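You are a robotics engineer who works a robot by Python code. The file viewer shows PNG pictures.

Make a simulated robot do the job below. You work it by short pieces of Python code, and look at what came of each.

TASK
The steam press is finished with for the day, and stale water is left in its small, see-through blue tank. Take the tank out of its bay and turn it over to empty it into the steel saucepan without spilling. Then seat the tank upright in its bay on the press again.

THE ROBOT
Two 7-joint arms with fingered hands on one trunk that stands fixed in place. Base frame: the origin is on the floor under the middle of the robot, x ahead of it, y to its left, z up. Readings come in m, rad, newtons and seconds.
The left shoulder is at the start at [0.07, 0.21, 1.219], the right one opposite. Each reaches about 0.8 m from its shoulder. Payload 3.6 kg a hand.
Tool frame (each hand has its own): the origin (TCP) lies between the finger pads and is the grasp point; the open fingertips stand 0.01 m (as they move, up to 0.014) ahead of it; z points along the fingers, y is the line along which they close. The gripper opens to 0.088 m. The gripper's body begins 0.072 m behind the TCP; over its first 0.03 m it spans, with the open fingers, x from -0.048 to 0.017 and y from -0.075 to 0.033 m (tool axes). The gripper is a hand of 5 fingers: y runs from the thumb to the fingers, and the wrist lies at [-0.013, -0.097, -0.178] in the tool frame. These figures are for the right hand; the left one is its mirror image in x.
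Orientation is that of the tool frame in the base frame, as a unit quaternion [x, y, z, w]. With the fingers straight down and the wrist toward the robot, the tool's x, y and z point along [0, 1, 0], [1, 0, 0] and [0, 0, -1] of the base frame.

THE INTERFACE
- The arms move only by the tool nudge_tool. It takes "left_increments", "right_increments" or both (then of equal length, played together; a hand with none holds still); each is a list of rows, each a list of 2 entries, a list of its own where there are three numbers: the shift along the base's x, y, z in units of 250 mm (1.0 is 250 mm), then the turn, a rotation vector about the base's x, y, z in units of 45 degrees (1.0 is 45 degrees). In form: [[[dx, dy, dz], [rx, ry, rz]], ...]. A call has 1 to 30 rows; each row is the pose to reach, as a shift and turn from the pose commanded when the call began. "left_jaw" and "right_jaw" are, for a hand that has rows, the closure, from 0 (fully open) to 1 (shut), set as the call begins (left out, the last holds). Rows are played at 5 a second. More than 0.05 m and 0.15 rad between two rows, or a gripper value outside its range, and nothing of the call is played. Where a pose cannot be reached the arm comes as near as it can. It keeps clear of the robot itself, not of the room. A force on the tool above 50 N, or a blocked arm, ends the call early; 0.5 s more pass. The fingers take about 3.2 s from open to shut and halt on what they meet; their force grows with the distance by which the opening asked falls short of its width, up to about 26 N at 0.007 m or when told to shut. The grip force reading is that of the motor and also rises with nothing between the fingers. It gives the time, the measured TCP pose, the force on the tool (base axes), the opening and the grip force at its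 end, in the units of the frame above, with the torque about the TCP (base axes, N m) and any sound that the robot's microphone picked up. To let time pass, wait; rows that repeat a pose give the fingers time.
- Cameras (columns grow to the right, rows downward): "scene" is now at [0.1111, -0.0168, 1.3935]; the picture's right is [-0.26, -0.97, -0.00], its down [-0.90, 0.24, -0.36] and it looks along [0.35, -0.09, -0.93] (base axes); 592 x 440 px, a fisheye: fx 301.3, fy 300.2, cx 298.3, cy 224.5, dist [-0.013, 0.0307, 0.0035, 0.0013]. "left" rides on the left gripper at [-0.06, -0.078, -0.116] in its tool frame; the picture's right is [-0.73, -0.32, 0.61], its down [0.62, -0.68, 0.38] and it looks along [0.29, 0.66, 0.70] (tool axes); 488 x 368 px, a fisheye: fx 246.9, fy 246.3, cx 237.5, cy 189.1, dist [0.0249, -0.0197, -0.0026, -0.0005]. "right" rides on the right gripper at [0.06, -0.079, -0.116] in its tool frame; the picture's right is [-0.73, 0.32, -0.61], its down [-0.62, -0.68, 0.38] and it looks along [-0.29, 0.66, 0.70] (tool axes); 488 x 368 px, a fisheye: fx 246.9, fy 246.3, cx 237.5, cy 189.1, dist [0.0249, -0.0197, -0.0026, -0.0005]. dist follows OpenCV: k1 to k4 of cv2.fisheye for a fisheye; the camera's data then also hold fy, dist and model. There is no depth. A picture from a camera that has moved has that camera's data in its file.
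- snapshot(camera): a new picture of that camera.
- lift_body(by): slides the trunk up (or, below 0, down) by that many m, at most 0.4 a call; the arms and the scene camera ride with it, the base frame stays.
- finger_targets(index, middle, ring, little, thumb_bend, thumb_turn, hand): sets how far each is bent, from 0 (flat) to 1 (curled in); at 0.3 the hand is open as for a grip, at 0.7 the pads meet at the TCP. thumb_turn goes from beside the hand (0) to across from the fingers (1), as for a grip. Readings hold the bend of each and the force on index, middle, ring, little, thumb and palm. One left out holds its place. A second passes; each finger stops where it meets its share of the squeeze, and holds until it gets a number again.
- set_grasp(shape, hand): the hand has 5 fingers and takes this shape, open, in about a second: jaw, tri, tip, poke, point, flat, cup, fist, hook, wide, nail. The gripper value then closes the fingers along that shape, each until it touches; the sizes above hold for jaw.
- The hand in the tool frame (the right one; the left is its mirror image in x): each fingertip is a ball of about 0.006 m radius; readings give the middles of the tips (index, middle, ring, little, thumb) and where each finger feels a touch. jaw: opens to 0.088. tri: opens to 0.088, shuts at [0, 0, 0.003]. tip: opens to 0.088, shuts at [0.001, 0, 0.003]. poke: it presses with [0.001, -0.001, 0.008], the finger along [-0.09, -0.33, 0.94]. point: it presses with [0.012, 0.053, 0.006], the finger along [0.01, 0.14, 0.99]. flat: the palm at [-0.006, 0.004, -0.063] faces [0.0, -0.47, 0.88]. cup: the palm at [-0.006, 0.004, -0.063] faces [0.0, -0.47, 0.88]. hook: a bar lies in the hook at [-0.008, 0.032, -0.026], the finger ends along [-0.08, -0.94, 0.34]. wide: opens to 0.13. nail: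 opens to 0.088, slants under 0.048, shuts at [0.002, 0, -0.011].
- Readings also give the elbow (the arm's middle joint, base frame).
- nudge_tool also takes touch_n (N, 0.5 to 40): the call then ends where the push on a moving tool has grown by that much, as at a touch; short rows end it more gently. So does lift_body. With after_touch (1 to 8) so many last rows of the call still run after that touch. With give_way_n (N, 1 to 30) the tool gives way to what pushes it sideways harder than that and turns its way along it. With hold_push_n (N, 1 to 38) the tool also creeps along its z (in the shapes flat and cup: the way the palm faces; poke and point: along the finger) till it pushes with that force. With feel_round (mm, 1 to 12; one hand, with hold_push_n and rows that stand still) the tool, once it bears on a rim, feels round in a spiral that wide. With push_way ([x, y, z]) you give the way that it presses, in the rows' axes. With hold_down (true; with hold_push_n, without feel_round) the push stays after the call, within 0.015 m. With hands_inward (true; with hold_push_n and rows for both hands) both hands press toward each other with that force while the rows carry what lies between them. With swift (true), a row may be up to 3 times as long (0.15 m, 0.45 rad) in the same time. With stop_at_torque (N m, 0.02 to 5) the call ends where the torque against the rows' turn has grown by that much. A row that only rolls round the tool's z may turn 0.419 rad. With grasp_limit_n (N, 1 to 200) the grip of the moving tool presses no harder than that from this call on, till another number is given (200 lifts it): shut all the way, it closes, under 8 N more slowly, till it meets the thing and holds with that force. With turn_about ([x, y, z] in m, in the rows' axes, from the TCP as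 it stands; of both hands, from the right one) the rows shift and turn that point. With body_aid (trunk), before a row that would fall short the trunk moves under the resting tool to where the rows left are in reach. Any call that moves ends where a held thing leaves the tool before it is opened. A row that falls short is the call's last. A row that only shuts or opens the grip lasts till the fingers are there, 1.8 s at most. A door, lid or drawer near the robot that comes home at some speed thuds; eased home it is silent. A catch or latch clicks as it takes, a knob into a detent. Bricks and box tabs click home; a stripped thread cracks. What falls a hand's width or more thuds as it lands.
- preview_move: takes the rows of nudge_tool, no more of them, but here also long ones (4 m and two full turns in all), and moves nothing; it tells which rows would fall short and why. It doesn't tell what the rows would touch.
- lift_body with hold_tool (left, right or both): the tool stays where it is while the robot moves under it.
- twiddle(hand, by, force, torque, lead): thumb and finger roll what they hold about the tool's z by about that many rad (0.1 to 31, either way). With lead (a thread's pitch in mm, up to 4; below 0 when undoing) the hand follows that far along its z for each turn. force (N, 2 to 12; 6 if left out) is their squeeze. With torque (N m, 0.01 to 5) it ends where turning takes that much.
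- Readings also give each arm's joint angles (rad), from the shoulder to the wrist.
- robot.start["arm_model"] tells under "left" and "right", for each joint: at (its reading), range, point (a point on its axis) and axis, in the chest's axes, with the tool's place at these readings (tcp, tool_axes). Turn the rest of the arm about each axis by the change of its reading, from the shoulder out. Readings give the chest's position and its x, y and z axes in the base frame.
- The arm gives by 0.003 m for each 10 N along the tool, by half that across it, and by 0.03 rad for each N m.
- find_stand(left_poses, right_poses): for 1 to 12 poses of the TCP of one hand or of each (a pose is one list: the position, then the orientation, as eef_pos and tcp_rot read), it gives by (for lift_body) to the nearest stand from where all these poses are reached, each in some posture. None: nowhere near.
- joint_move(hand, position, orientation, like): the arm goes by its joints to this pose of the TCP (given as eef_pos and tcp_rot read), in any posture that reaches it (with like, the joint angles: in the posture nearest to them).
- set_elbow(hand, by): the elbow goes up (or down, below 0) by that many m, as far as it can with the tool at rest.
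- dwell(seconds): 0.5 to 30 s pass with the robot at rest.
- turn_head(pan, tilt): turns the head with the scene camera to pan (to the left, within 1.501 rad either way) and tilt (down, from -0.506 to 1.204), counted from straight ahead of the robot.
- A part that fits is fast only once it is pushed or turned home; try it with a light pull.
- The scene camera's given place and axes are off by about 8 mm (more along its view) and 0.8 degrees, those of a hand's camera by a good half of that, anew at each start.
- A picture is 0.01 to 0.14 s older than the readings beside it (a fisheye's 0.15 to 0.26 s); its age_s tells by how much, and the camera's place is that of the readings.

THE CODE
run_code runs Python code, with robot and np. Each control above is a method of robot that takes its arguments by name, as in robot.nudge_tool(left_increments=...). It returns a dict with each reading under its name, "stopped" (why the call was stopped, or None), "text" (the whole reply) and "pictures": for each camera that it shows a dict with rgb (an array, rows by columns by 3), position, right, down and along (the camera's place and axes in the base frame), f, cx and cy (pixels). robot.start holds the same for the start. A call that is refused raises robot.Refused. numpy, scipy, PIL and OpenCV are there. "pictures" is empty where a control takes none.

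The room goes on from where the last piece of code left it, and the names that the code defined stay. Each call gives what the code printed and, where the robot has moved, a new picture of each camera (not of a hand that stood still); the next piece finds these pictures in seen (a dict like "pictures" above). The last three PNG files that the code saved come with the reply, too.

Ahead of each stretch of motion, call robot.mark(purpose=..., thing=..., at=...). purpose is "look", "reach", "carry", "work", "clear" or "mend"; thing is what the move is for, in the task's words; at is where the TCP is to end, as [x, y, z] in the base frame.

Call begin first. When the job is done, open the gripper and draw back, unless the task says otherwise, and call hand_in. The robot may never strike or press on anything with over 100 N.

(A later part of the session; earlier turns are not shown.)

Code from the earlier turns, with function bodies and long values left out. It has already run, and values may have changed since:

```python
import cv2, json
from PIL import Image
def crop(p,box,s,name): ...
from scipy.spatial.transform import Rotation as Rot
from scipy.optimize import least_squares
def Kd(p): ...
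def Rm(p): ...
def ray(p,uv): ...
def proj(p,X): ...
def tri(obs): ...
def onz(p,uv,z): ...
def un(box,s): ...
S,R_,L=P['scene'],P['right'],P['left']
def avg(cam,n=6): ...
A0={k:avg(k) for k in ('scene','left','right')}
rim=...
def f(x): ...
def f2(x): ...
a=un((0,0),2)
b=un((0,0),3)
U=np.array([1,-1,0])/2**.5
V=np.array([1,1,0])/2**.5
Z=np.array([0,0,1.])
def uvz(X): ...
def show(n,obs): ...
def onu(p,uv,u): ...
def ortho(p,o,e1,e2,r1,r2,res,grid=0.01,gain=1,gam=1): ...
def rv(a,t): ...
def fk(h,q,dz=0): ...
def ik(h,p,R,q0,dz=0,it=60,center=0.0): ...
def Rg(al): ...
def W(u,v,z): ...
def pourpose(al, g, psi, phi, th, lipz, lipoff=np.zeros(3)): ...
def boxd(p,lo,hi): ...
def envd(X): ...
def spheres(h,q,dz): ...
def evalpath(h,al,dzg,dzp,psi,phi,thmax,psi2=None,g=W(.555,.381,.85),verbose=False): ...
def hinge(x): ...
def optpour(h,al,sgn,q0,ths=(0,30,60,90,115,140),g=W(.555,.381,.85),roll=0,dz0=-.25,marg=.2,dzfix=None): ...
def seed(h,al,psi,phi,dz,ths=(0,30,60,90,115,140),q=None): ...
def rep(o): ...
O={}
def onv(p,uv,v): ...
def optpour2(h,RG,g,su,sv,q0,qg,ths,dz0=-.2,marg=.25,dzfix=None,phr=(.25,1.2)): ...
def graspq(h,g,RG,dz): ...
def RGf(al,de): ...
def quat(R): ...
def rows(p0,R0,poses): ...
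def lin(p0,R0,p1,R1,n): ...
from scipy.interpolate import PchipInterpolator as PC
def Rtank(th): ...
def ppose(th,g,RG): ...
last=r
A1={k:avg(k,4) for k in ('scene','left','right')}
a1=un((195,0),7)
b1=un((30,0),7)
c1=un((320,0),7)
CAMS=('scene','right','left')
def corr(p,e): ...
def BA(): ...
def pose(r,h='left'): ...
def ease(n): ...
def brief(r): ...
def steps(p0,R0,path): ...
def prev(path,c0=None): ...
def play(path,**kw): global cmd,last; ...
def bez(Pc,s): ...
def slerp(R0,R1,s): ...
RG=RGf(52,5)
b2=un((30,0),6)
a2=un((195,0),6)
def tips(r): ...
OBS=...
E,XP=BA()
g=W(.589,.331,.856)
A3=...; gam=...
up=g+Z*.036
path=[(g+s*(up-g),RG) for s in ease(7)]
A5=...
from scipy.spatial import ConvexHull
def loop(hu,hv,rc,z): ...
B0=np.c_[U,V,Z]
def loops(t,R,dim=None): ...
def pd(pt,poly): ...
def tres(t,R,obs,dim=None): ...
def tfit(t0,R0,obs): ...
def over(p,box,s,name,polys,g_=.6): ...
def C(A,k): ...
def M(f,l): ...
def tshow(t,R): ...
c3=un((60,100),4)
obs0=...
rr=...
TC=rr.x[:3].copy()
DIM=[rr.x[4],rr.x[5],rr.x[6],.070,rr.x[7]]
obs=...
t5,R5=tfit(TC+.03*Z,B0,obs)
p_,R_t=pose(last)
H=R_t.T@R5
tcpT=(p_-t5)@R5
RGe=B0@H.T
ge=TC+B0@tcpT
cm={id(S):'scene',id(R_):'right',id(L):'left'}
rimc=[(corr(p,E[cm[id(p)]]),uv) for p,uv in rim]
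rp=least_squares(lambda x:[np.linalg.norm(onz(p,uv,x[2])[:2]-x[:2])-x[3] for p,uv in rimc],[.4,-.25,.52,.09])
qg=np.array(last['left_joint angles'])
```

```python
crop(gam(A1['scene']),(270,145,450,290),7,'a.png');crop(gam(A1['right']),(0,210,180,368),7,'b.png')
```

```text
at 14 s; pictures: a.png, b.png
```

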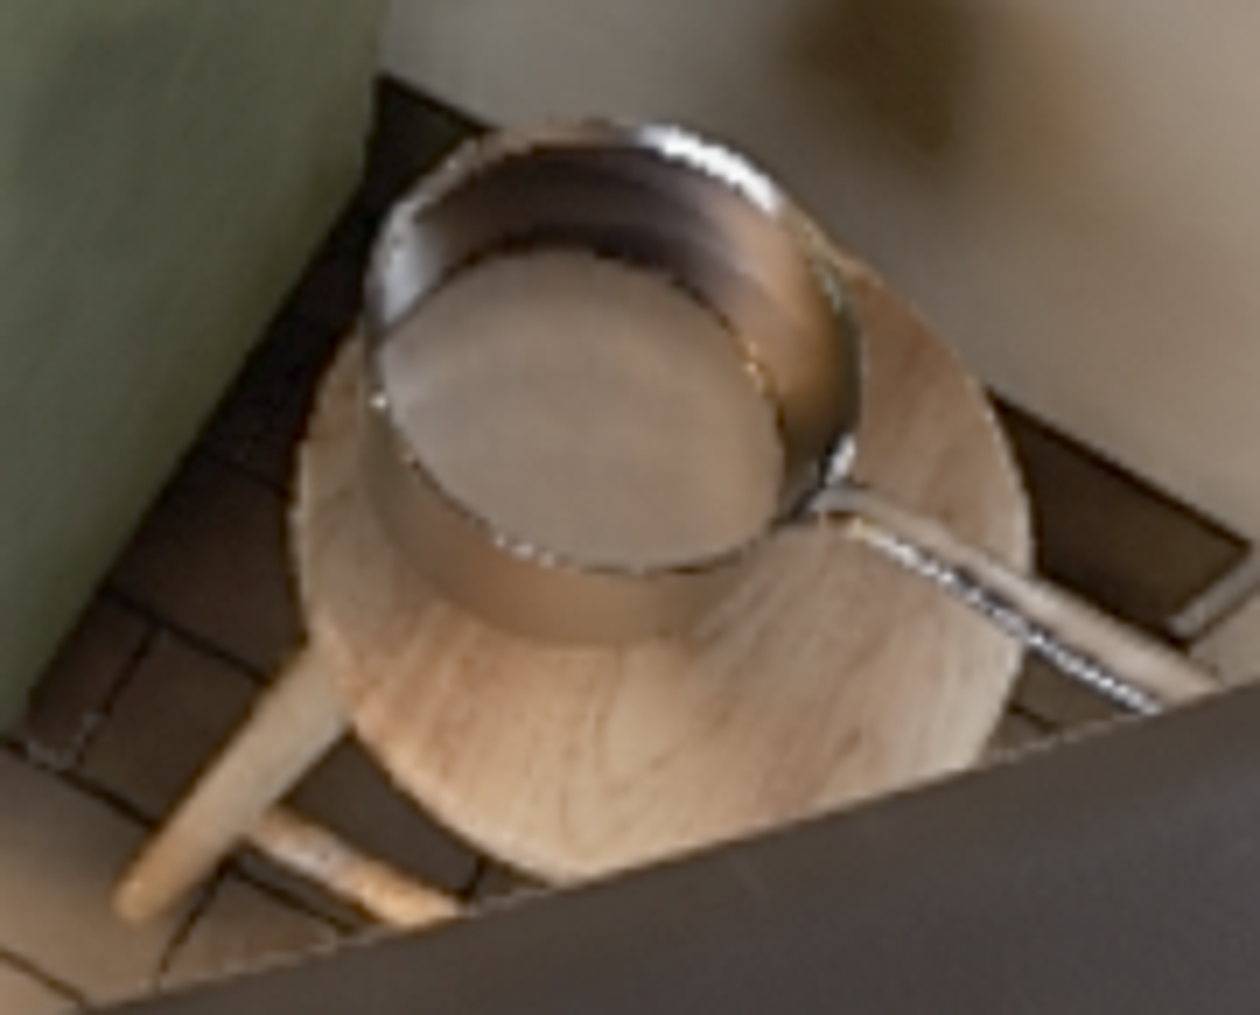

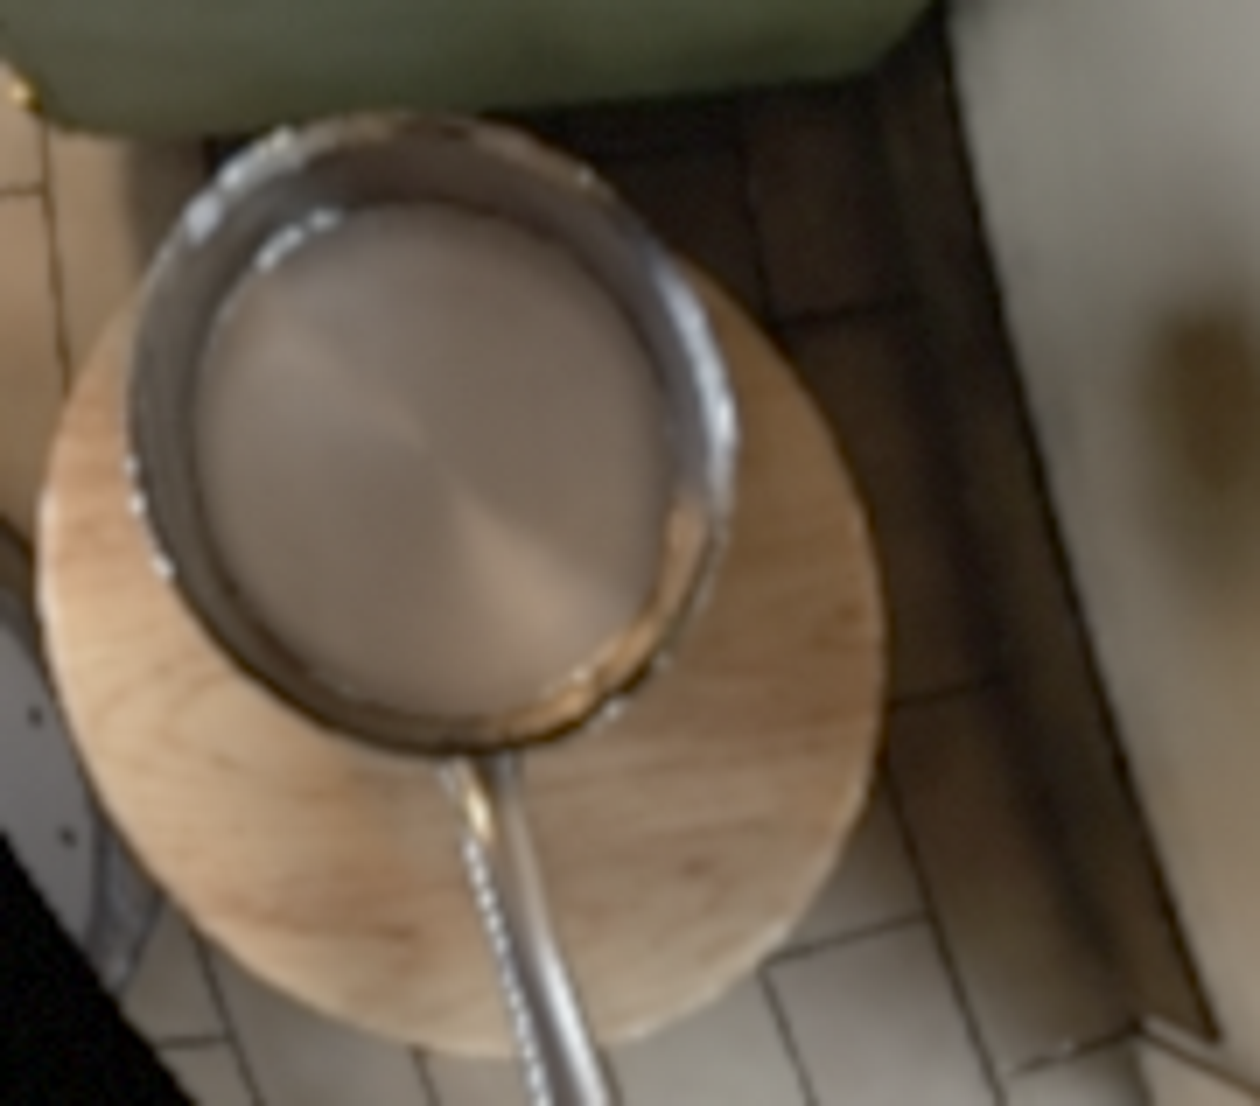

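```python
a4=un((270,145),7);b4=un((0,210),7);a5=un((280,170),7);b5=un((0,225),7);c5=un((400,190),7)
OBS+=[('skirt','scene',A1['scene'],a4(1252,546),.6),('skirt','right',A1['right'],b4(1218,1035),.6),('skirt','right',A0['right'],b(464,1045),.8),('skirt','scene',A0['scene'],a(858,479),.8),
('foot','scene',A1['scene'],a4(132,905),.8),('foot','scene',A0['scene'],a5(66,795),.8),('foot','left',A0['left'],c5(212,802),.8)]
Eold=E;E2,XP2=BA()
rim2=[(cm[id(p)],p,uv) for p,uv in rim]+[('scene',A1['scene'],a4(*q)) for q in [(580,119),(470,143),(385,235),(365,320),(378,402),(410,460),(520,552),(640,574),(760,540),(850,455),(862,370),(830,260),(740,160)]]+[('right',A1['right'],b4(*q)) for q in [(400,110),(275,135),(185,210),(130,340),(130,470),(160,568),(280,705),(420,760),(615,712),(700,600),(738,430),(690,280),(585,172)]]
for EE in (E,E2):
    rc_=[(corr(p,EE[k]),uv) for k,p,uv in rim2]
    rp=least_squares(lambda x:[np.linalg.norm(onz(p,uv,x[2])[:2]-x[:2])-x[3] for p,uv in rc_],[.4,-.25,.52,.09]);print('pan',rp.x,np.std(rp.fun))
PAN=rp.x[:3].copy()
```

```text
rms 0.7876345431673546 {'scene': array([ 0.0036, -0.001 ,  0.0083, -0.0032,  0.01  , -0.0119]), 'right': array([-0.002 ,  0.0027, -0.0051, -0.0072,  0.0058,  0.0002]), 'left': array([ 0.0014, -0.0049, -0.0084, -0.0084,  0.0116,  0.0059])}
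bayBR [0.632  0.3223 0.8184]
bayFL [0.5029 0.4179 0.816 ]
bayFR [0.5034 0.323  0.8162]
cab [0.7359 0.3089 0.7617]
foot [0.2821 0.2029 0.0374]
on [0.4732 0.3404 0.8067]
ready [0.4737 0.3855 0.806 ]
skirt [ 0.7639 -0.267   0.1376]
steam [0.4335 0.3705 0.8095]
pan [ 0.3905 -0.2501  0.5426  0.0877] 0.0018630410960493859
pan [ 0.3905 -0.2499  0.5433  0.0876] 0.0017796229583542968
at 14 s; pictures: none, as the robot has not moved
```

```python
PAN=np.array([.393,-.250,.543])
def envd(X):
    p=uvz(X)
    d=[.765-p[:,0],boxd(p,(.25,.308,0),(.74,1.05,.765)),boxd(p,(.29,.315,.76),(.635,1.0,.817)),boxd(p,(.285,.435,.8),(.59,.97,.85)),boxd(p,(.39,.43,.9),(.7,.97,1.25))]
    r=np.linalg.norm(X[:,:2]-PAN[:2],axis=1);d.append(np.hypot(np.maximum(0,r-.09),np.maximum(0,X[:,2]-PAN[2])))
    d.append(boxd(p,(.43,-.16,.48),(.47,.02,.565)))
    return np.min(d,0)
fpsi=PC([0,25,50,75,100,120,140],[-42,-51,-60,-73,-91,-108,-128]);fph=PC([0,50,75,100,120,140],[48,43,36,27,19,11])
flip=PC([0,20,45,60,75,90,110,140],[[.41,-.27,.655],[.408,-.258,.640],[.405,-.247,.618],[.405,-.245,.603],[.405,-.245,.587],[.404,-.245,.575],[.402,-.245,.574],[.398,-.243,.584]])
lipT=np.array([.057,-.026,0])
def ppose(th):
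    Rk=Rtank(th)@B0;return flip(th)+Rk@(tcpT-lipT),Rk@H.T
def tankof(p,R): Rk=R@H;return p-Rk@tcpT,Rk
def sm(s,a_,b_): x=np.clip((s-a_)/(b_-a_),0,1);return x*x*(3-2*x)
cmd=pose(last);Rk0=cmd[1]@H;pe,Re=ppose(20)
def carry(s):
    p=bez([cmd[0],W(.575,.29,.935),W(.53,.15,.93),W(.47,.115,.80),pe],s)
    ph=-np.radians(fph(20));d=np.cos(ph)*U+np.sin(ph)*V
    Rk=rv(Z,np.radians(fpsi(20))*sm(s,-.0,1.))@rv(np.cross(Z,d),np.radians(20)*sm(s,.6,1))@slerp(Rk0,B0,sm(s,0,.5))
    return p,Rk@H.T
n=24;path=[carry(s) for s in ease(n)]
rc0=pose(last,'right');rp1=(rc0[0]-.10*V+.04*Z,rv(U,np.radians(14))@rc0[1])
rpath=[(rc0[0]+s*(rp1[0]-rc0[0]),slerp(rc0[1],rp1[1],s)) for s in [sm(k,0,9) for k in range(1,n+1)]]
print(steps(*cmd,path),steps(*rc0,rpath))
print(robot.preview_move(left_increments=rows(*cmd,path),right_increments=rows(*rc0,rpath))['text'])
prev(path[1::2]+[ppose(t) for t in range(30,141,10)])
q=np.array(last['left_joint angles']);qr=np.array(last['right_joint angles'])
for i,(p,R) in enumerate(path+[ppose(t) for t in range(30,141,10)]):
    q,e,pts=ik('left',p,R,q,-.21,it=30,center=.02);X,rr=spheres('left',q,-.21)
    qr,er,_=ik('right',*rpath[min(i,n-1)],qr,-.21,it=30,center=.02);Xr,r2=spheres('right',qr,-.21);Xr=np.r_[Xr,[rpath[min(i,n-1)][0]]];r2=np.r_[r2,.06]
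    tk=np.vstack(loops(*tankof(p,R)))
    print(uvz(p).round(3),q.round(2),round(e,3),'arm %.3f tank %.3f hands %.3f tilt %.0f'%((envd(X)-rr).min(),envd(tk).min(),(np.linalg.norm(X[:,None]-Xr[None],axis=2)-rr[:,None]-r2).min(),np.degrees(np.arccos((R@H)[2,2]))))
print(qr,er,(envd(Xr)-r2).min())
```

```text
(np.float64(0.030766832746284698), 0.10287476289885253) (np.float64(0.01787667878362893), 0.040556759298743424)
every row is in reach
left fingertips at the last pose, as now bent (base frame): [[0.4, -0.222, 0.626], [0.403, -0.21, 0.624], [0.407, -0.195, 0.619], [0.408, -0.18, 0.625], [0.393, -0.216, 0.621]]
right fingertips at the last pose, as now bent (base frame): [[0.427, -0.412, 0.979], [0.429, -0.426, 0.976], [0.428, -0.44, 0.977], [0.424, -0.455, 0.99], [0.33, -0.416, 0.963]]
24 [0.061 0.202] left hand would fall short: row 24 (row 24: the arm would meet the robot's body; short by 0.007 m and 5.201 rad; another posture of the arm reaches the last pose; with body_aid the robot looks for a place from which the rows are in reach)

[0.59  0.329 0.894] [ 1.66 -0.37 -1.68  0.79  0.79 -1.36  2.34] 0.0 arm 0.115 tank 0.002 hands 0.082 tilt 18
[0.589 0.326 0.896] [ 1.68 -0.37 -1.7   0.81  0.82 -1.36  2.35] 0.0 arm 0.117 tank 0.004 hands 0.087 tilt 18
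[0.588 0.322 0.9  ] [ 1.7  -0.37 -1.73  0.83  0.85 -1.36  2.36] 0.0 arm 0.122 tank 0.008 hands 0.094 tilt 18
[0.585 0.315 0.904] [ 1.72 -0.36 -1.75  0.87  0.87 -1.37  2.38] 0.0 arm 0.129 tank 0.013 hands 0.102 tilt 17
[0.582 0.305 0.908] [ 1.76 -0.35 -1.78  0.93  0.89 -1.37  2.41] 0.0 arm 0.139 tank 0.019 hands 0.109 tilt 16
[0.577 0.293 0.911] [ 1.8  -0.34 -1.81  1.01  0.91 -1.37  2.43] 0.0 arm 0.150 tank 0.025 hands 0.115 tilt 14
[0.571 0.278 0.913] [ 1.84 -0.33 -1.85  1.11  0.91 -1.36  2.46] 0.0 arm 0.155 tank 0.030 hands 0.116 tilt 12
[0.564 0.261 0.913] [ 1.88 -0.32 -1.89  1.21  0.89 -1.35  2.5 ] 0.0 arm 0.160 tank 0.033 hands 0.106 tilt 9
[0.555 0.243 0.91 ] [ 1.91 -0.31 -1.92  1.32  0.86 -1.33  2.53] 0.0 arm 0.164 tank 0.034 hands 0.094 tilt 6
[0.546 0.223 0.903] [ 1.94 -0.3  -1.95  1.42  0.8  -1.31  2.57] 0.0 arm 0.166 tank 0.032 hands 0.084 tilt 3
[0.535 0.204 0.892] [ 1.94 -0.29 -1.97  1.52  0.73 -1.29  2.61] 0.0 arm 0.166 tank 0.024 hands 0.081 tilt 1
[0.524 0.186 0.877] [ 1.93 -0.28 -1.99  1.6   0.65 -1.28  2.65] 0.0 arm 0.164 tank 0.022 hands 0.086 tilt 0
[0.512 0.17  0.859] [ 1.89 -0.27 -2.01  1.67  0.57 -1.26  2.67] 0.0 arm 0.160 tank 0.033 hands 0.096 tilt 0
[0.5   0.156 0.836] [ 1.84 -0.26 -2.03  1.72  0.47 -1.26  2.69] 0.0 arm 0.153 tank 0.044 hands 0.111 tilt 0
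[0.489 0.145 0.811] [ 1.78 -0.26 -2.06  1.75  0.37 -1.26  2.67] 0.0 arm 0.138 tank 0.047 hands 0.129 tilt 2
[0.478 0.137 0.783] [ 1.71 -0.26 -2.11  1.77  0.28 -1.28  2.64] 0.0 arm 0.121 tank 0.052 hands 0.151 tilt 6
[0.468 0.131 0.755] [ 1.64 -0.27 -2.16  1.76  0.18 -1.31  2.6 ] 0.0 arm 0.104 tank 0.055 hands 0.177 tilt 10
[0.459 0.128 0.727] [ 1.55 -0.28 -2.21  1.74  0.08 -1.33  2.55] 0.0 arm 0.089 tank 0.057 hands 0.204 tilt 13
[0.451 0.126 0.7  ] [ 1.45 -0.27 -2.24  1.71 -0.01 -1.35  2.5 ] 0.0 arm 0.078 tank 0.058 hands 0.230 tilt 16
[0.444 0.126 0.675] [ 1.36 -0.25 -2.26  1.67 -0.1  -1.35  2.44] 0.0 arm 0.070 tank 0.058 hands 0.253 tilt 18
[0.439 0.126 0.655] [ 1.27 -0.22 -2.26  1.63 -0.18 -1.34  2.4 ] 0.0 arm 0.060 tank 0.057 hands 0.270 tilt 19
[0.435 0.127 0.639] [ 1.2  -0.19 -2.24  1.6  -0.25 -1.32  2.36] 0.0 arm 0.055 tank 0.041 hands 0.284 tilt 20
[0.433 0.128 0.629] [ 1.13 -0.16 -2.21  1.58 -0.31 -1.3   2.32] 0.0 arm 0.051 tank 0.031 hands 0.293 tilt 20
[0.432 0.128 0.625] [ 1.09 -0.13 -2.18  1.57 -0.35 -1.29  2.28] 0.0 arm 0.051 tank 0.028 hands 0.296 tilt 20
[0.429 0.135 0.62 ] [ 1.08 -0.13 -2.2   1.56 -0.42 -1.29  2.14] 0.0 arm 0.051 tank 0.023 hands 0.306 tilt 30
[0.427 0.141 0.616] [ 1.06 -0.12 -2.22  1.54 -0.49 -1.29  2.  ] 0.0 arm 0.052 tank 0.020 hands 0.315 tilt 40
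[0.427 0.145 0.611] [ 1.04 -0.11 -2.24  1.51 -0.57 -1.28  1.86] 0.0 arm 0.052 tank 0.018 hands 0.324 tilt 50
[0.429 0.148 0.607] [ 1.03 -0.11 -2.25  1.47 -0.64 -1.25  1.72] 0.0 arm 0.053 tank 0.017 hands 0.332 tilt 60
[0.431 0.149 0.602] [ 1.01 -0.11 -2.26  1.44 -0.7  -1.21  1.57] 0.0 arm 0.053 tank 0.017 hands 0.339 tilt 70
[0.433 0.148 0.598] [ 1.   -0.12 -2.27  1.4  -0.75 -1.16  1.42] 0.0 arm 0.053 tank 0.019 hands 0.345 tilt 80
[0.434 0.145 0.597] [ 0.99 -0.12 -2.28  1.38 -0.8  -1.12  1.26] 0.0 arm 0.053 tank 0.024 hands 0.349 tilt 90
[0.435 0.142 0.602] [ 1.   -0.12 -2.28  1.39 -0.83 -1.09  1.09] 0.0 arm 0.053 tank 0.025 hands 0.350 tilt 100
[0.435 0.137 0.606] [ 0.99 -0.12 -2.28  1.38 -0.88 -1.06  0.92] 0.0 arm 0.054 tank 0.026 hands 0.352 tilt 110
[0.434 0.131 0.611] [ 0.98 -0.12 -2.28  1.37 -0.94 -1.05  0.76] 0.0 arm 0.052 tank 0.028 hands 0.355 tilt 120
[0.431 0.126 0.616] [ 0.96 -0.11 -2.29  1.36 -1.03 -1.03  0.63] 0.0 arm 0.050 tank 0.033 hands 0.360 tilt 130
[0.427 0.121 0.621] [ 0.94 -0.1  -2.3   1.33 -1.15 -1.02  0.53] 0.0 arm 0.048 tank 0.039 hands 0.368 tilt 140
[ 1.3504  1.9904 -1.      2.1762 -1.3432  0.9897 -2.8218] 4.279588265604072e-08 0.1418601594630336
at 14 s; pictures: scene
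```

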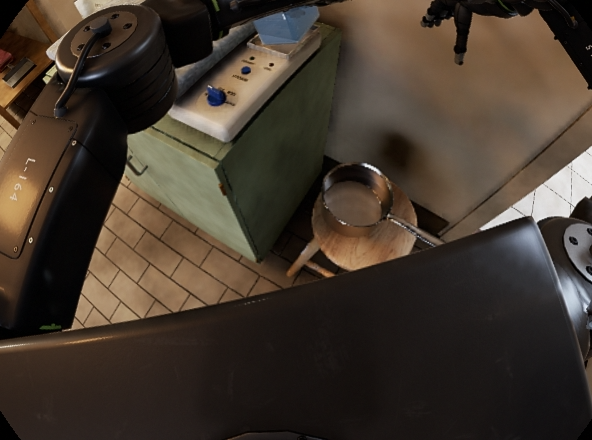

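```python
flip=PC([0,20,45,60,75,90,110,140],[[.41,-.27,.668],[.408,-.258,.650],[.405,-.247,.622],[.405,-.245,.606],[.405,-.245,.589],[.404,-.245,.576],[.402,-.245,.574],[.398,-.243,.580]])
pe,Re=ppose(20)
def carry(s):
    p=bez([cmd[0],W(.583,.31,.945),W(.53,.14,.925),W(.47,.115,.80),pe],s)
    ph=-np.radians(fph(20));d=np.cos(ph)*U+np.sin(ph)*V
    Rk=rv(Z,np.radians(fpsi(20))*sm(s,-.0,1.))@rv(np.cross(Z,d),np.radians(20)*sm(s,.65,1))@slerp(Rk0,B0,sm(s,0,.5))
    return p,Rk@H.T
path=[carry(s) for s in ease(n)]
t=robot.preview_move(left_increments=rows(*cmd,path),right_increments=rows(*rc0,rpath));print(t['text'][:200],steps(*cmd,path))
if 'every row is in reach' in t['text']:
    robot.mark(purpose='carry',thing='blue tank, to the steel saucepan',at=[float(x) for x in pe])
    r=play(path,right_increments=rows(*rc0,rpath))
    A6={k:avg(k,4) for k in CAMS}
    lp=loops(*tankof(*pose(last)));circ=PAN+.088*np.array([[np.cos(t),np.sin(t),0] for t in np.linspace(0,2*np.pi,40)])
    over(C(A6,'left'),(60,60,420,368),3,'a.png',lp+(circ,));over(C(A6,'right'),(0,160,220,368),5,'b.png',lp+(circ,));over(C(A6,'scene'),(250,110,450,290),6,'c.png',lp+(circ,))
```

```text
every row is in reach
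left fingertips at the last pose, as now bent (base frame): [[0.4, -0.222, 0.636], [0.403, -0.21, 0.634], [0.407, -0.195, 0.629], [0.408, -0.18, 0.635], [0.393, -0.216, 0.631]]
r (np.float64(0.03014945566881869), 0.10287476289885253)
stopped None t 20.3
left_eef_pos [0.3945, -0.214, 0.6354]
left_tcp_rot [0.79, 0.515, 0.043, 0.328]
left_contact_force [-0.2, 0.0, -1.0]
left_moment [0.03, 0.07, 0.01]
left_width 0.0001
left_grasp_force 25.7
left_shape jaw
left_bend [0.69, 0.72, 0.72, 0.72, 0.7, 1.0]
left_finger forces [17.9, 7.0, 2.8, 0.0, 28.3, 0.0]
left_fingertips [[-0.0052, 0.0054, 0.0039], [0.0082, 0.0029, 0.0011], [0.0234, 0.0004, 0.0001], [0.0346, 0.0016, -0.0106], [0.0004, -0.0047, 0.0019]]
left_touch [[-0.0058, 0.0028, 0.003], [0.0074, -0.0001, 0.0011], [0.0223, -0.0042, -0.0004], None, [0.001, -0.0018, 0.0031]]
left_joint angles [0.792, 0.023, -1.824, 1.597, -0.564, -1.136, 1.922]
left_elbow [0.2845, 0.1872, 0.7863]
chest position [0.0024, -0.0022, 1.0088]
uvz [0.4303 0.1276 0.6354]
err mm [-2.1346 -0.3137  0.4171] deg [-0.0835 -0.097   0.1376]
at 20 s; pictures: scene, right, left, a.png, b.png, c.png
```

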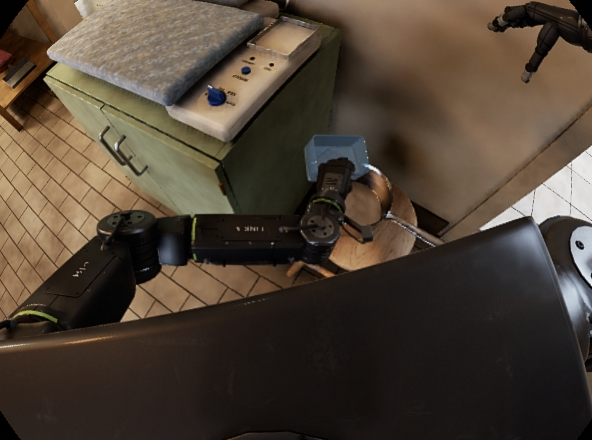

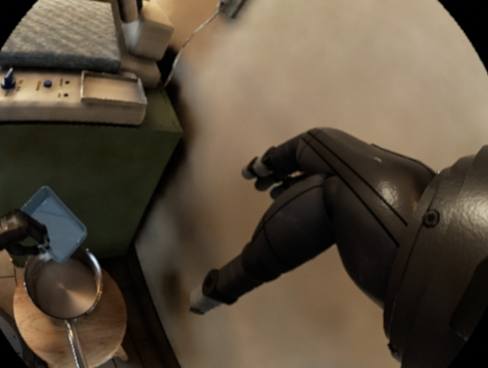

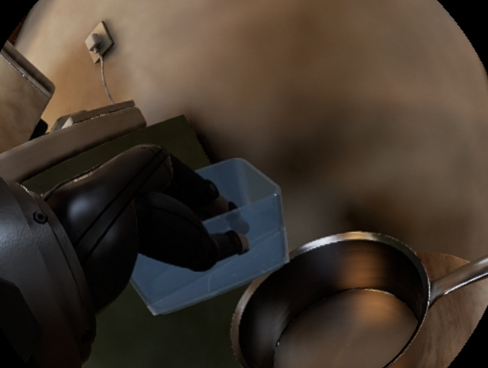

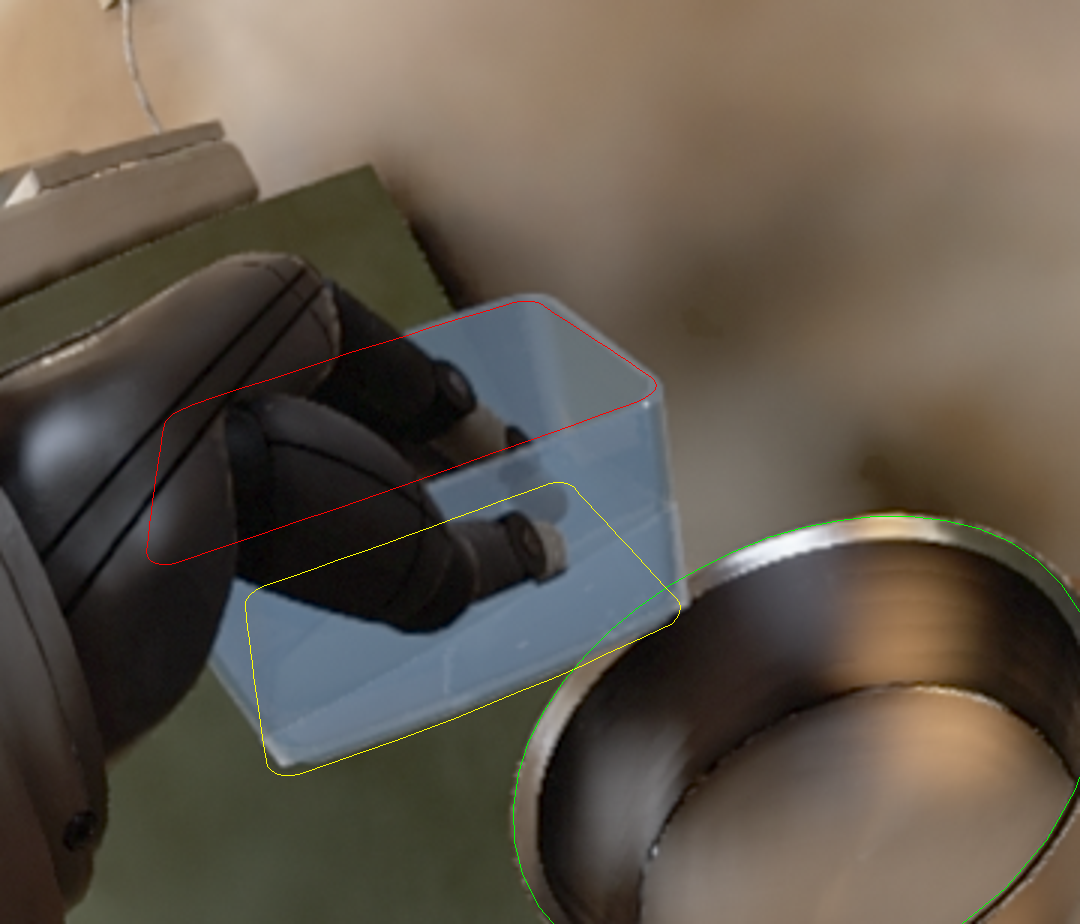

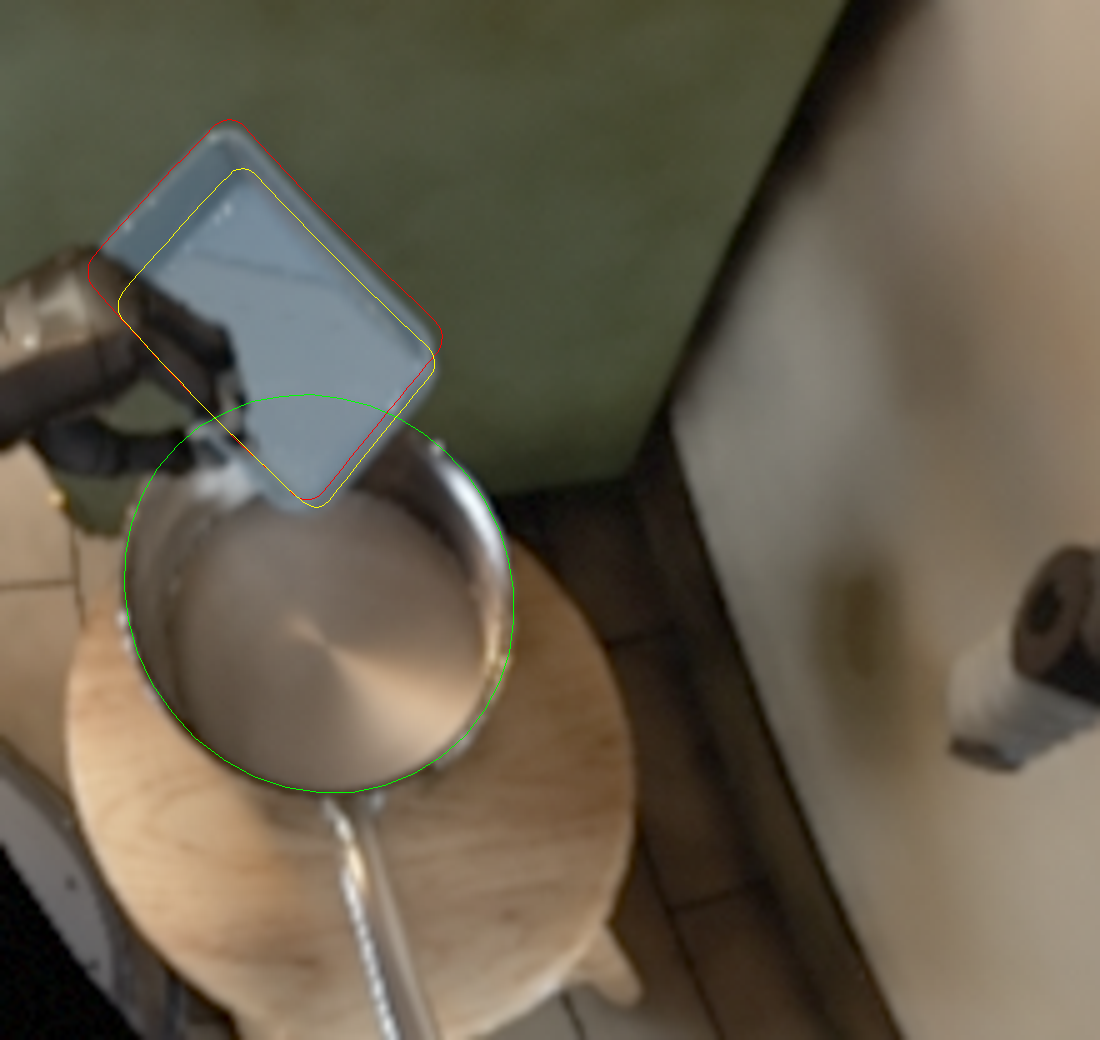

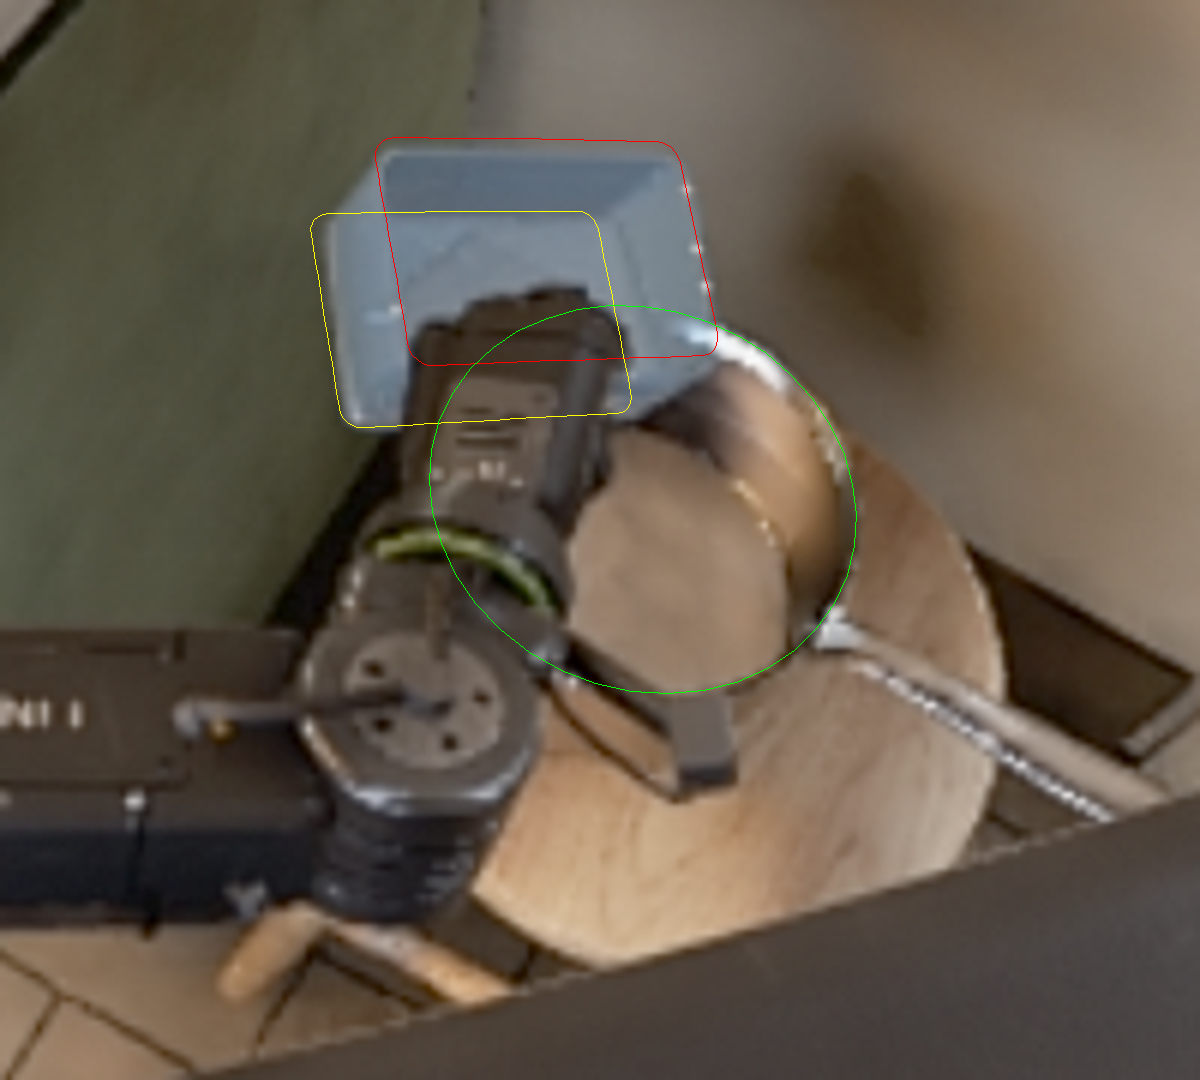

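```python
prev([ppose(t) for t in range(25,151,5)])
for th in range(30,151,10):
    p,R=ppose(th);tt,Rk=tankof(p,R);top,bot=loops(tt,Rk);lo=top[np.argmin(top[:,2])]
    cam=p+R@[-.06,-.085,-.125];fl=p+R@[.013,-.04,-.105];wr=p+R@[.013,-.097,-.178]
    print(th,'lip',(lo-PAN).round(3),'far-left',(tt+Rk@[.057,.038,0]-PAN).round(3),'low',round(min(top[:,2].min(),bot[:,2].min())-PAN[2],3),'cam',(cam-PAN).round(3),'clear',envd(np.array([cam,fl,wr])).round(3))
```

```text
26 [0.005 0.099] every row is in reach

30 lip [ 0.002 -0.     0.092] far-left [ 0.072 -0.015  0.119] low 0.03 cam [-0.145  0.075  0.135] clear [0.153 0.145 0.191]
40 lip [0.001 0.006 0.079] far-left [ 0.066 -0.017  0.113] low 0.024 cam [-0.146  0.084  0.111] clear [0.136 0.137 0.188]
50 lip [0.002 0.009 0.067] far-left [ 0.061 -0.021  0.107] low 0.021 cam [-0.144  0.094  0.088] clear [0.12  0.129 0.184]
60 lip [0.004 0.012 0.056] far-left [ 0.054 -0.027  0.099] low 0.02 cam [-0.139  0.104  0.068] clear [0.108 0.121 0.179]
70 lip [0.005 0.013 0.044] far-left [ 0.047 -0.034  0.088] low 0.019 cam [-0.133  0.113  0.05 ] clear [0.098 0.114 0.174]
80 lip [0.007 0.012 0.034] far-left [ 0.039 -0.04   0.076] low 0.02 cam [-0.125  0.122  0.035] clear [0.092 0.106 0.169]
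90 lip [0.008 0.013 0.026] far-left [ 0.031 -0.046  0.066] low 0.025 cam [-0.117  0.132  0.024] clear [0.09  0.101 0.165]
100 lip [0.008 0.014 0.026] far-left [ 0.022 -0.051  0.06 ] low 0.026 cam [-0.108  0.141  0.021] clear [0.09  0.101 0.165]
110 lip [0.009 0.015 0.026] far-left [ 0.014 -0.054  0.055] low 0.026 cam [-0.1    0.149  0.018] clear [0.091 0.1   0.165]
120 lip [0.009 0.014 0.028] far-left [ 0.006 -0.056  0.05 ] low 0.028 cam [-0.091  0.156  0.016] clear [0.092 0.097 0.164]
130 lip [0.009 0.015 0.031] far-left [-0.002 -0.056  0.046] low 0.031 cam [-0.08   0.163  0.014] clear [0.093 0.094 0.163]
140 lip [0.008 0.016 0.035] far-left [-0.009 -0.055  0.045] low 0.035 cam [-0.068  0.17   0.011] clear [0.094 0.091 0.161]
150 lip [0.007 0.014 0.04 ] far-left [-0.015 -0.053  0.045] low 0.04 cam [-0.053  0.176  0.006] clear [0.094 0.086 0.153]
at 20 s; pictures: scene
```

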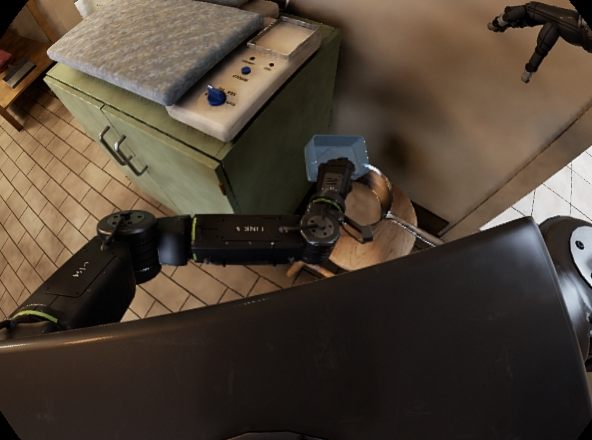

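```python
ths_=[22,26,31,36,40]+list(np.linspace(42.5,72,17))
path=[ppose(t) for t in ths_]
robot.mark(purpose='work',thing='blue tank, emptied into the steel saucepan',at=[float(x) for x in ppose(150)[0]])
r=play(path)
def look(bl=(60,60,488,368),br=(0,160,220,368),bs=(250,110,450,290),n=2):
    A={k:avg(k,n) for k in CAMS};lp=loops(*tankof(*pose(last)))
    over(C(A,'left'),bl,3,'a.png',lp);over(C(A,'right'),br,5,'b.png',lp);over(C(A,'scene'),bs,6,'c.png',lp);return A
A7=look()
```

```text
stopped None t 25.2
left_eef_pos [0.4087, -0.1986, 0.6031]
left_tcp_rot [0.858, 0.21, 0.403, 0.239]
left_contact_force [0.6, -0.4, -1.3]
left_moment [0.02, 0.04, 0.01]
left_width 0.0001
left_grasp_force 26.1
left_shape jaw
left_bend [0.68, 0.71, 0.72, 0.72, 0.7, 1.0]
left_finger forces [16.2, 5.3, 2.8, 0.0, 24.9, 0.1]
left_fingertips [[-0.0063, 0.0045, 0.004], [0.0084, 0.0025, 0.0017], [0.0217, -0.0008, 0.0003], [0.0346, 0.0016, -0.0106], [-0.0017, -0.005, 0.0019]]
left_touch [[-0.007, 0.0029, 0.0034], [0.0069, 0.0002, 0.0012], [0.0212, -0.0035, -0.0006], None, [-0.0023, -0.002, 0.0022]]
left_joint angles [0.834, 0.007, -2.014, 1.435, -0.892, -1.035, 1.372]
left_elbow [0.2882, 0.1859, 0.7928]
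chest position [0.0023, -0.0022, 1.009]
uvz [0.4294 0.1486 0.6031]
err mm [-1.7778 -0.0096 -0.2171] deg [ 0.2937 -0.2703 -0.0777]
at 26 s; pictures: scene, left, a.png, b.png, c.png
```

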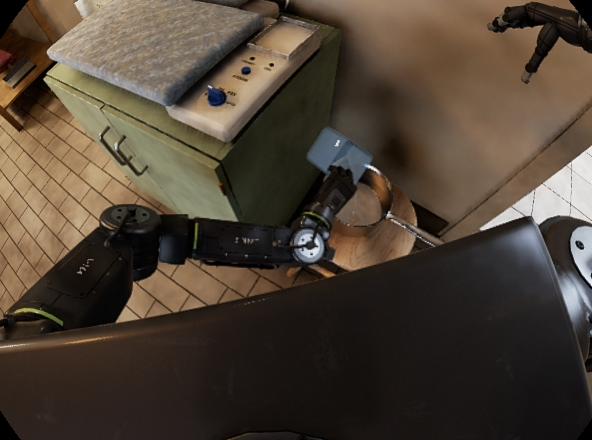

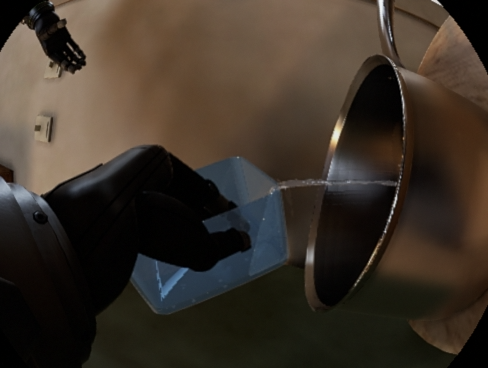

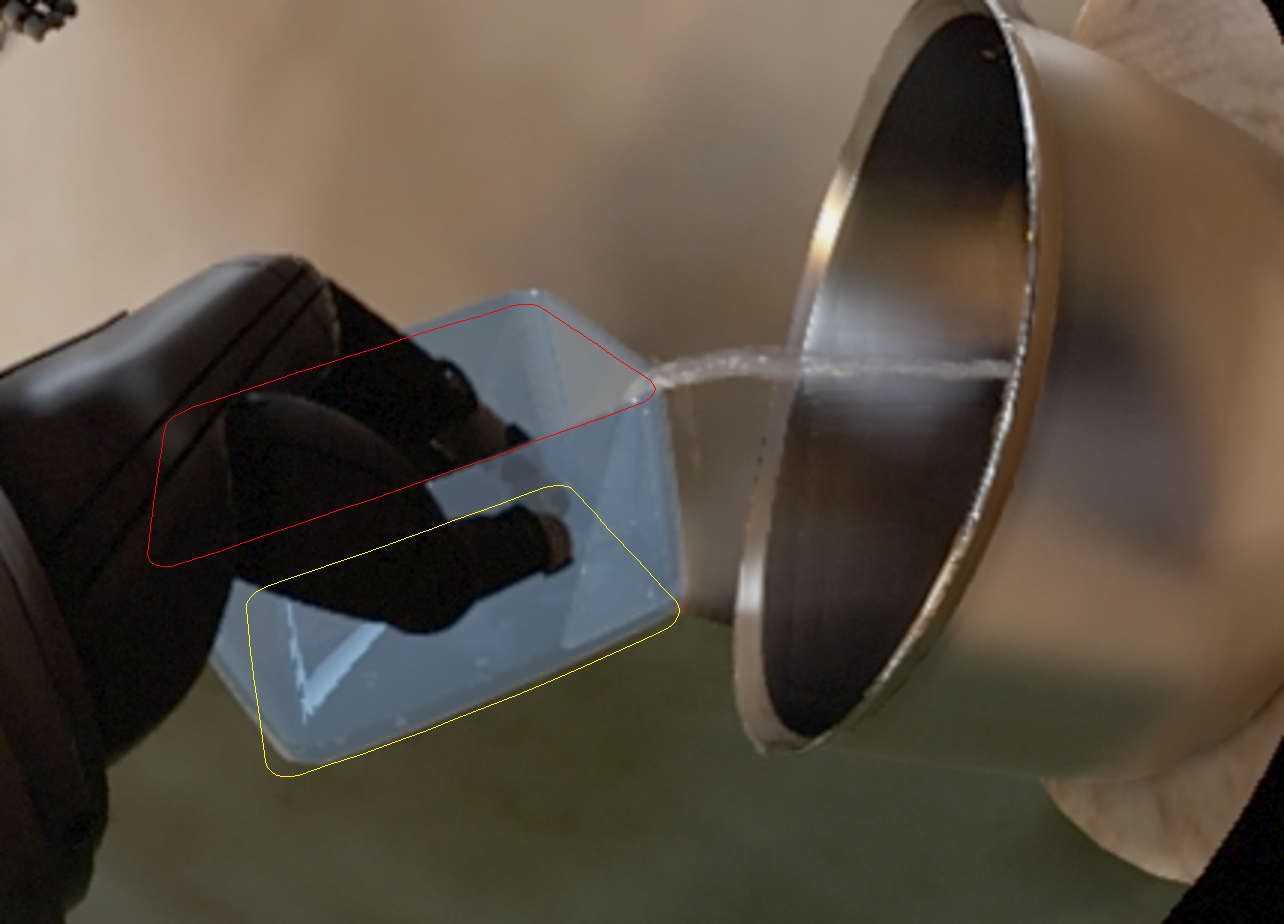

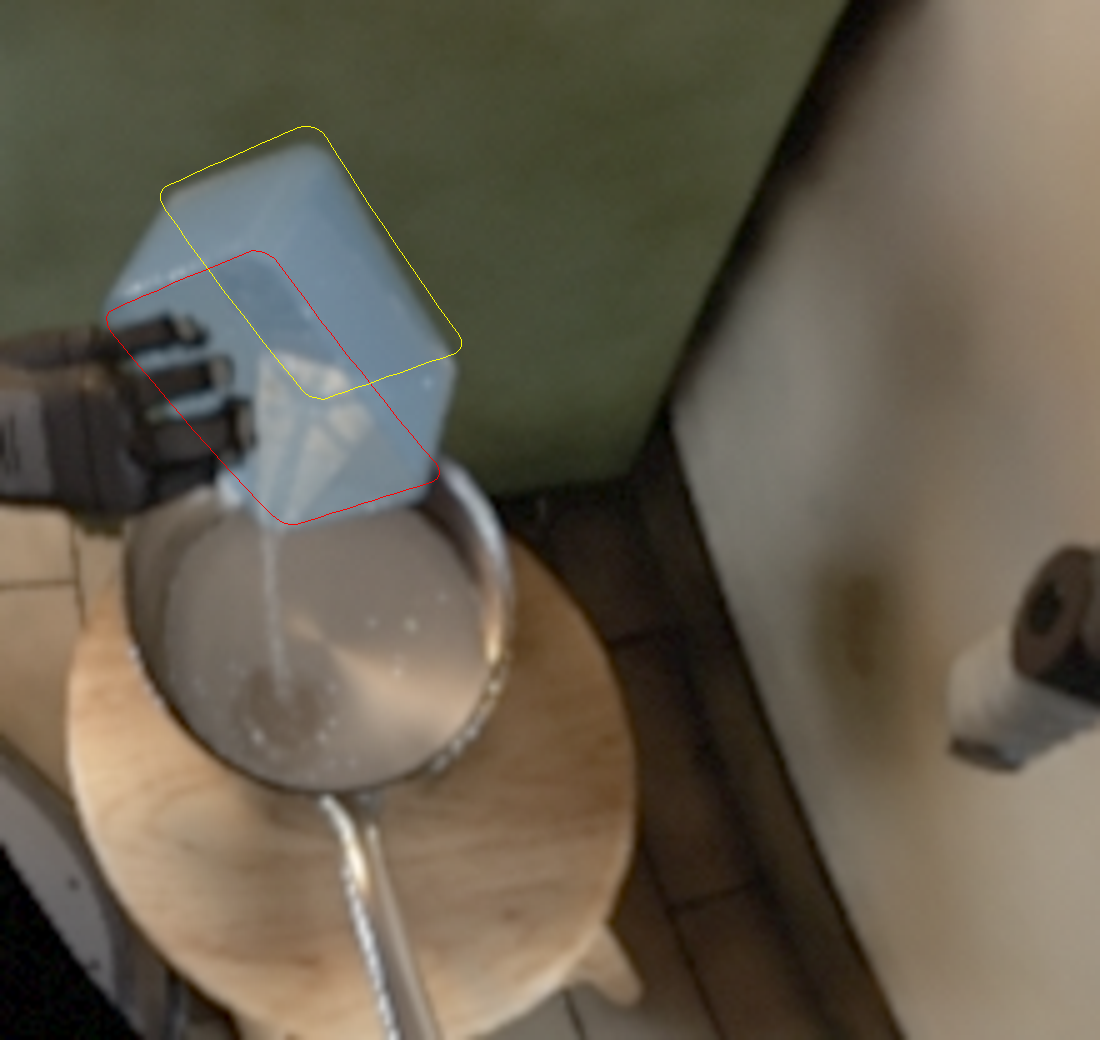

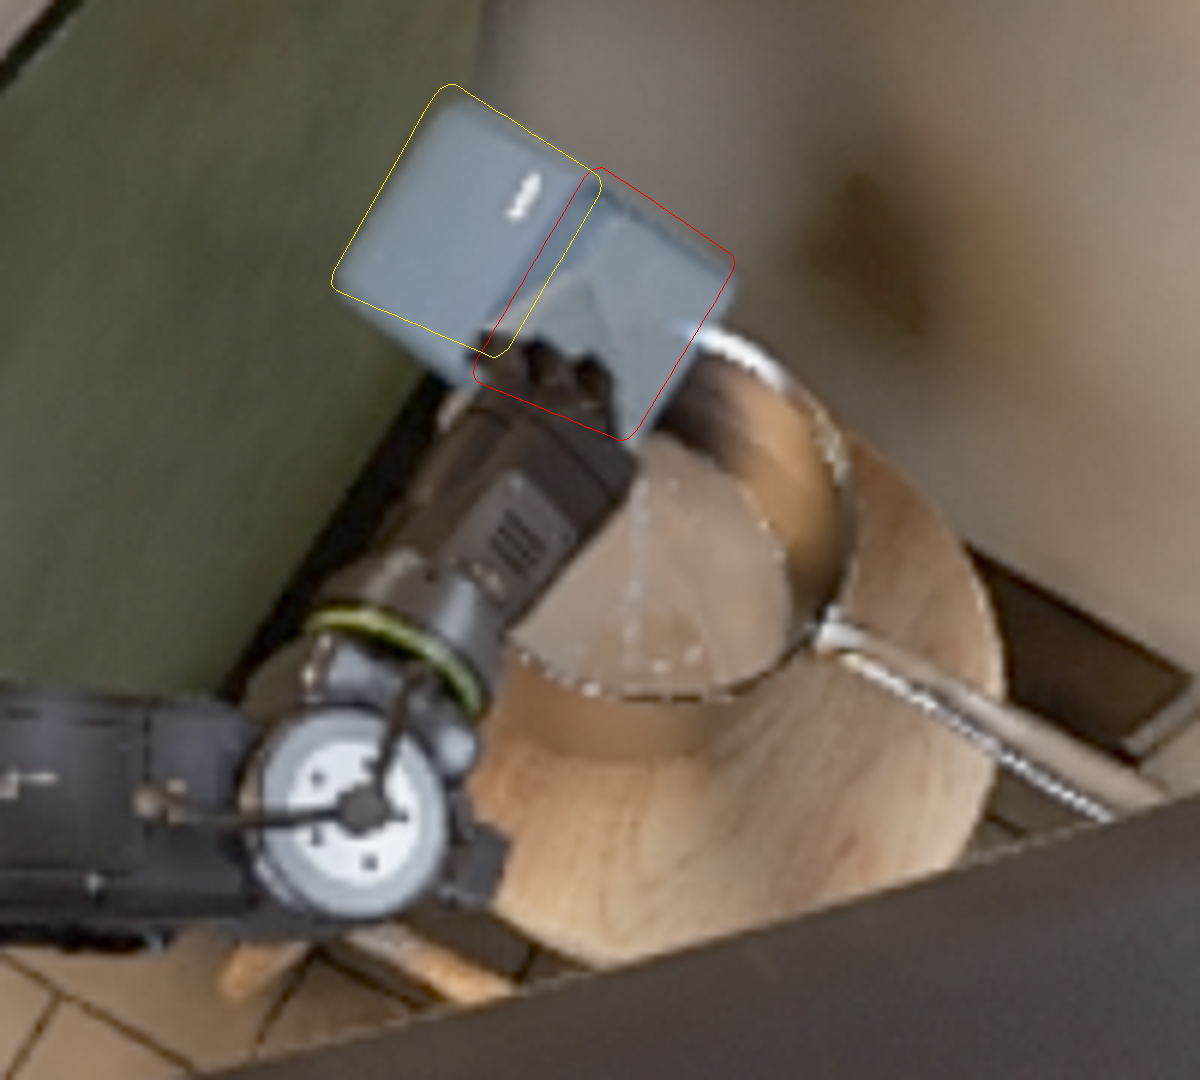

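```python
ths_=[74,77,80,83,86,90,94,99,105,112,119,126,133,139,144,148,150]
r=play([ppose(t) for t in ths_])
if r['stopped'] is None:
    r=robot.dwell(seconds=1.5);last=r;brief(r)
A8=look()
```

```text
stopped None t 33.5
left_eef_pos [0.3808, -0.2137, 0.6179]
left_tcp_rot [0.518, -0.244, 0.815, 0.083]
left_contact_force [0.3, 0.3, -0.5]
left_moment [0.06, -0.03, 0.0]
left_width 0.0001
left_grasp_force 26.1
left_shape jaw
left_bend [0.68, 0.71, 0.72, 0.72, 0.7, 1.0]
left_finger forces [15.7, 5.4, 3.2, 0.1, 24.2, 0.0]
left_fingertips [[-0.0063, 0.0045, 0.004], [0.0084, 0.0025, 0.0017], [0.0217, -0.0008, 0.0003], [0.0346, 0.0016, -0.0106], [-0.0017, -0.005, 0.0019]]
left_touch [[-0.0072, 0.0035, 0.0044], [0.0068, -0.0002, 0.0009], [0.0212, -0.0046, 0.0005], None, [-0.0017, -0.0012, 0.0018]]
left_joint angles [0.764, 0.014, -2.063, 1.239, -1.585, -0.84, 0.492]
left_elbow [0.2716, 0.1896, 0.7776]
chest position [0.0022, -0.0021, 1.0091]
uvz [0.4204 0.1182 0.6179]
err mm [-0.988   0.3854 -1.2777] deg [ 0.0523  0.1615 -0.1954]
stopped None t 35.0
left_eef_pos [0.3808, -0.2134, 0.6181]
left_tcp_rot [0.519, -0.243, 0.815, 0.083]
left_contact_force [-0.5, 0.1, -0.6]
left_mean force [0.07, 0.19, -0.71]
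left_moment [-0.01, 0.02, 0.0]
left_width 0.0001
left_grasp_force 26.2
left_shape jaw
left_bend [0.68, 0.71, 0.72, 0.72, 0.7, 1.0]
left_finger forces [15.7, 5.5, 3.2, 0.0, 24.2, 0.0]
left_fingertips [[-0.0063, 0.0045, 0.004], [0.0084, 0.0025, 0.0017], [0.0217, -0.0008, 0.0003], [0.0346, 0.0016, -0.0106], [-0.0017, -0.005, 0.0019]]
left_touch [[-0.007, 0.0027, 0.0039], [0.0067, -0.0001, 0.0007], [0.0209, -0.0034, -0.0007], None, [-0.0019, -0.0011, 0.002]]
left_joint angles [0.764, 0.016, -2.061, 1.241, -1.585, -0.84, 0.49]
left_elbow [0.2726, 0.1879, 0.7772]
chest position [0.0022, -0.0021, 1.0091]
uvz [0.4202 0.1184 0.6181]
at 35 s; pictures: scene, left, a.png, b.png, c.png
```

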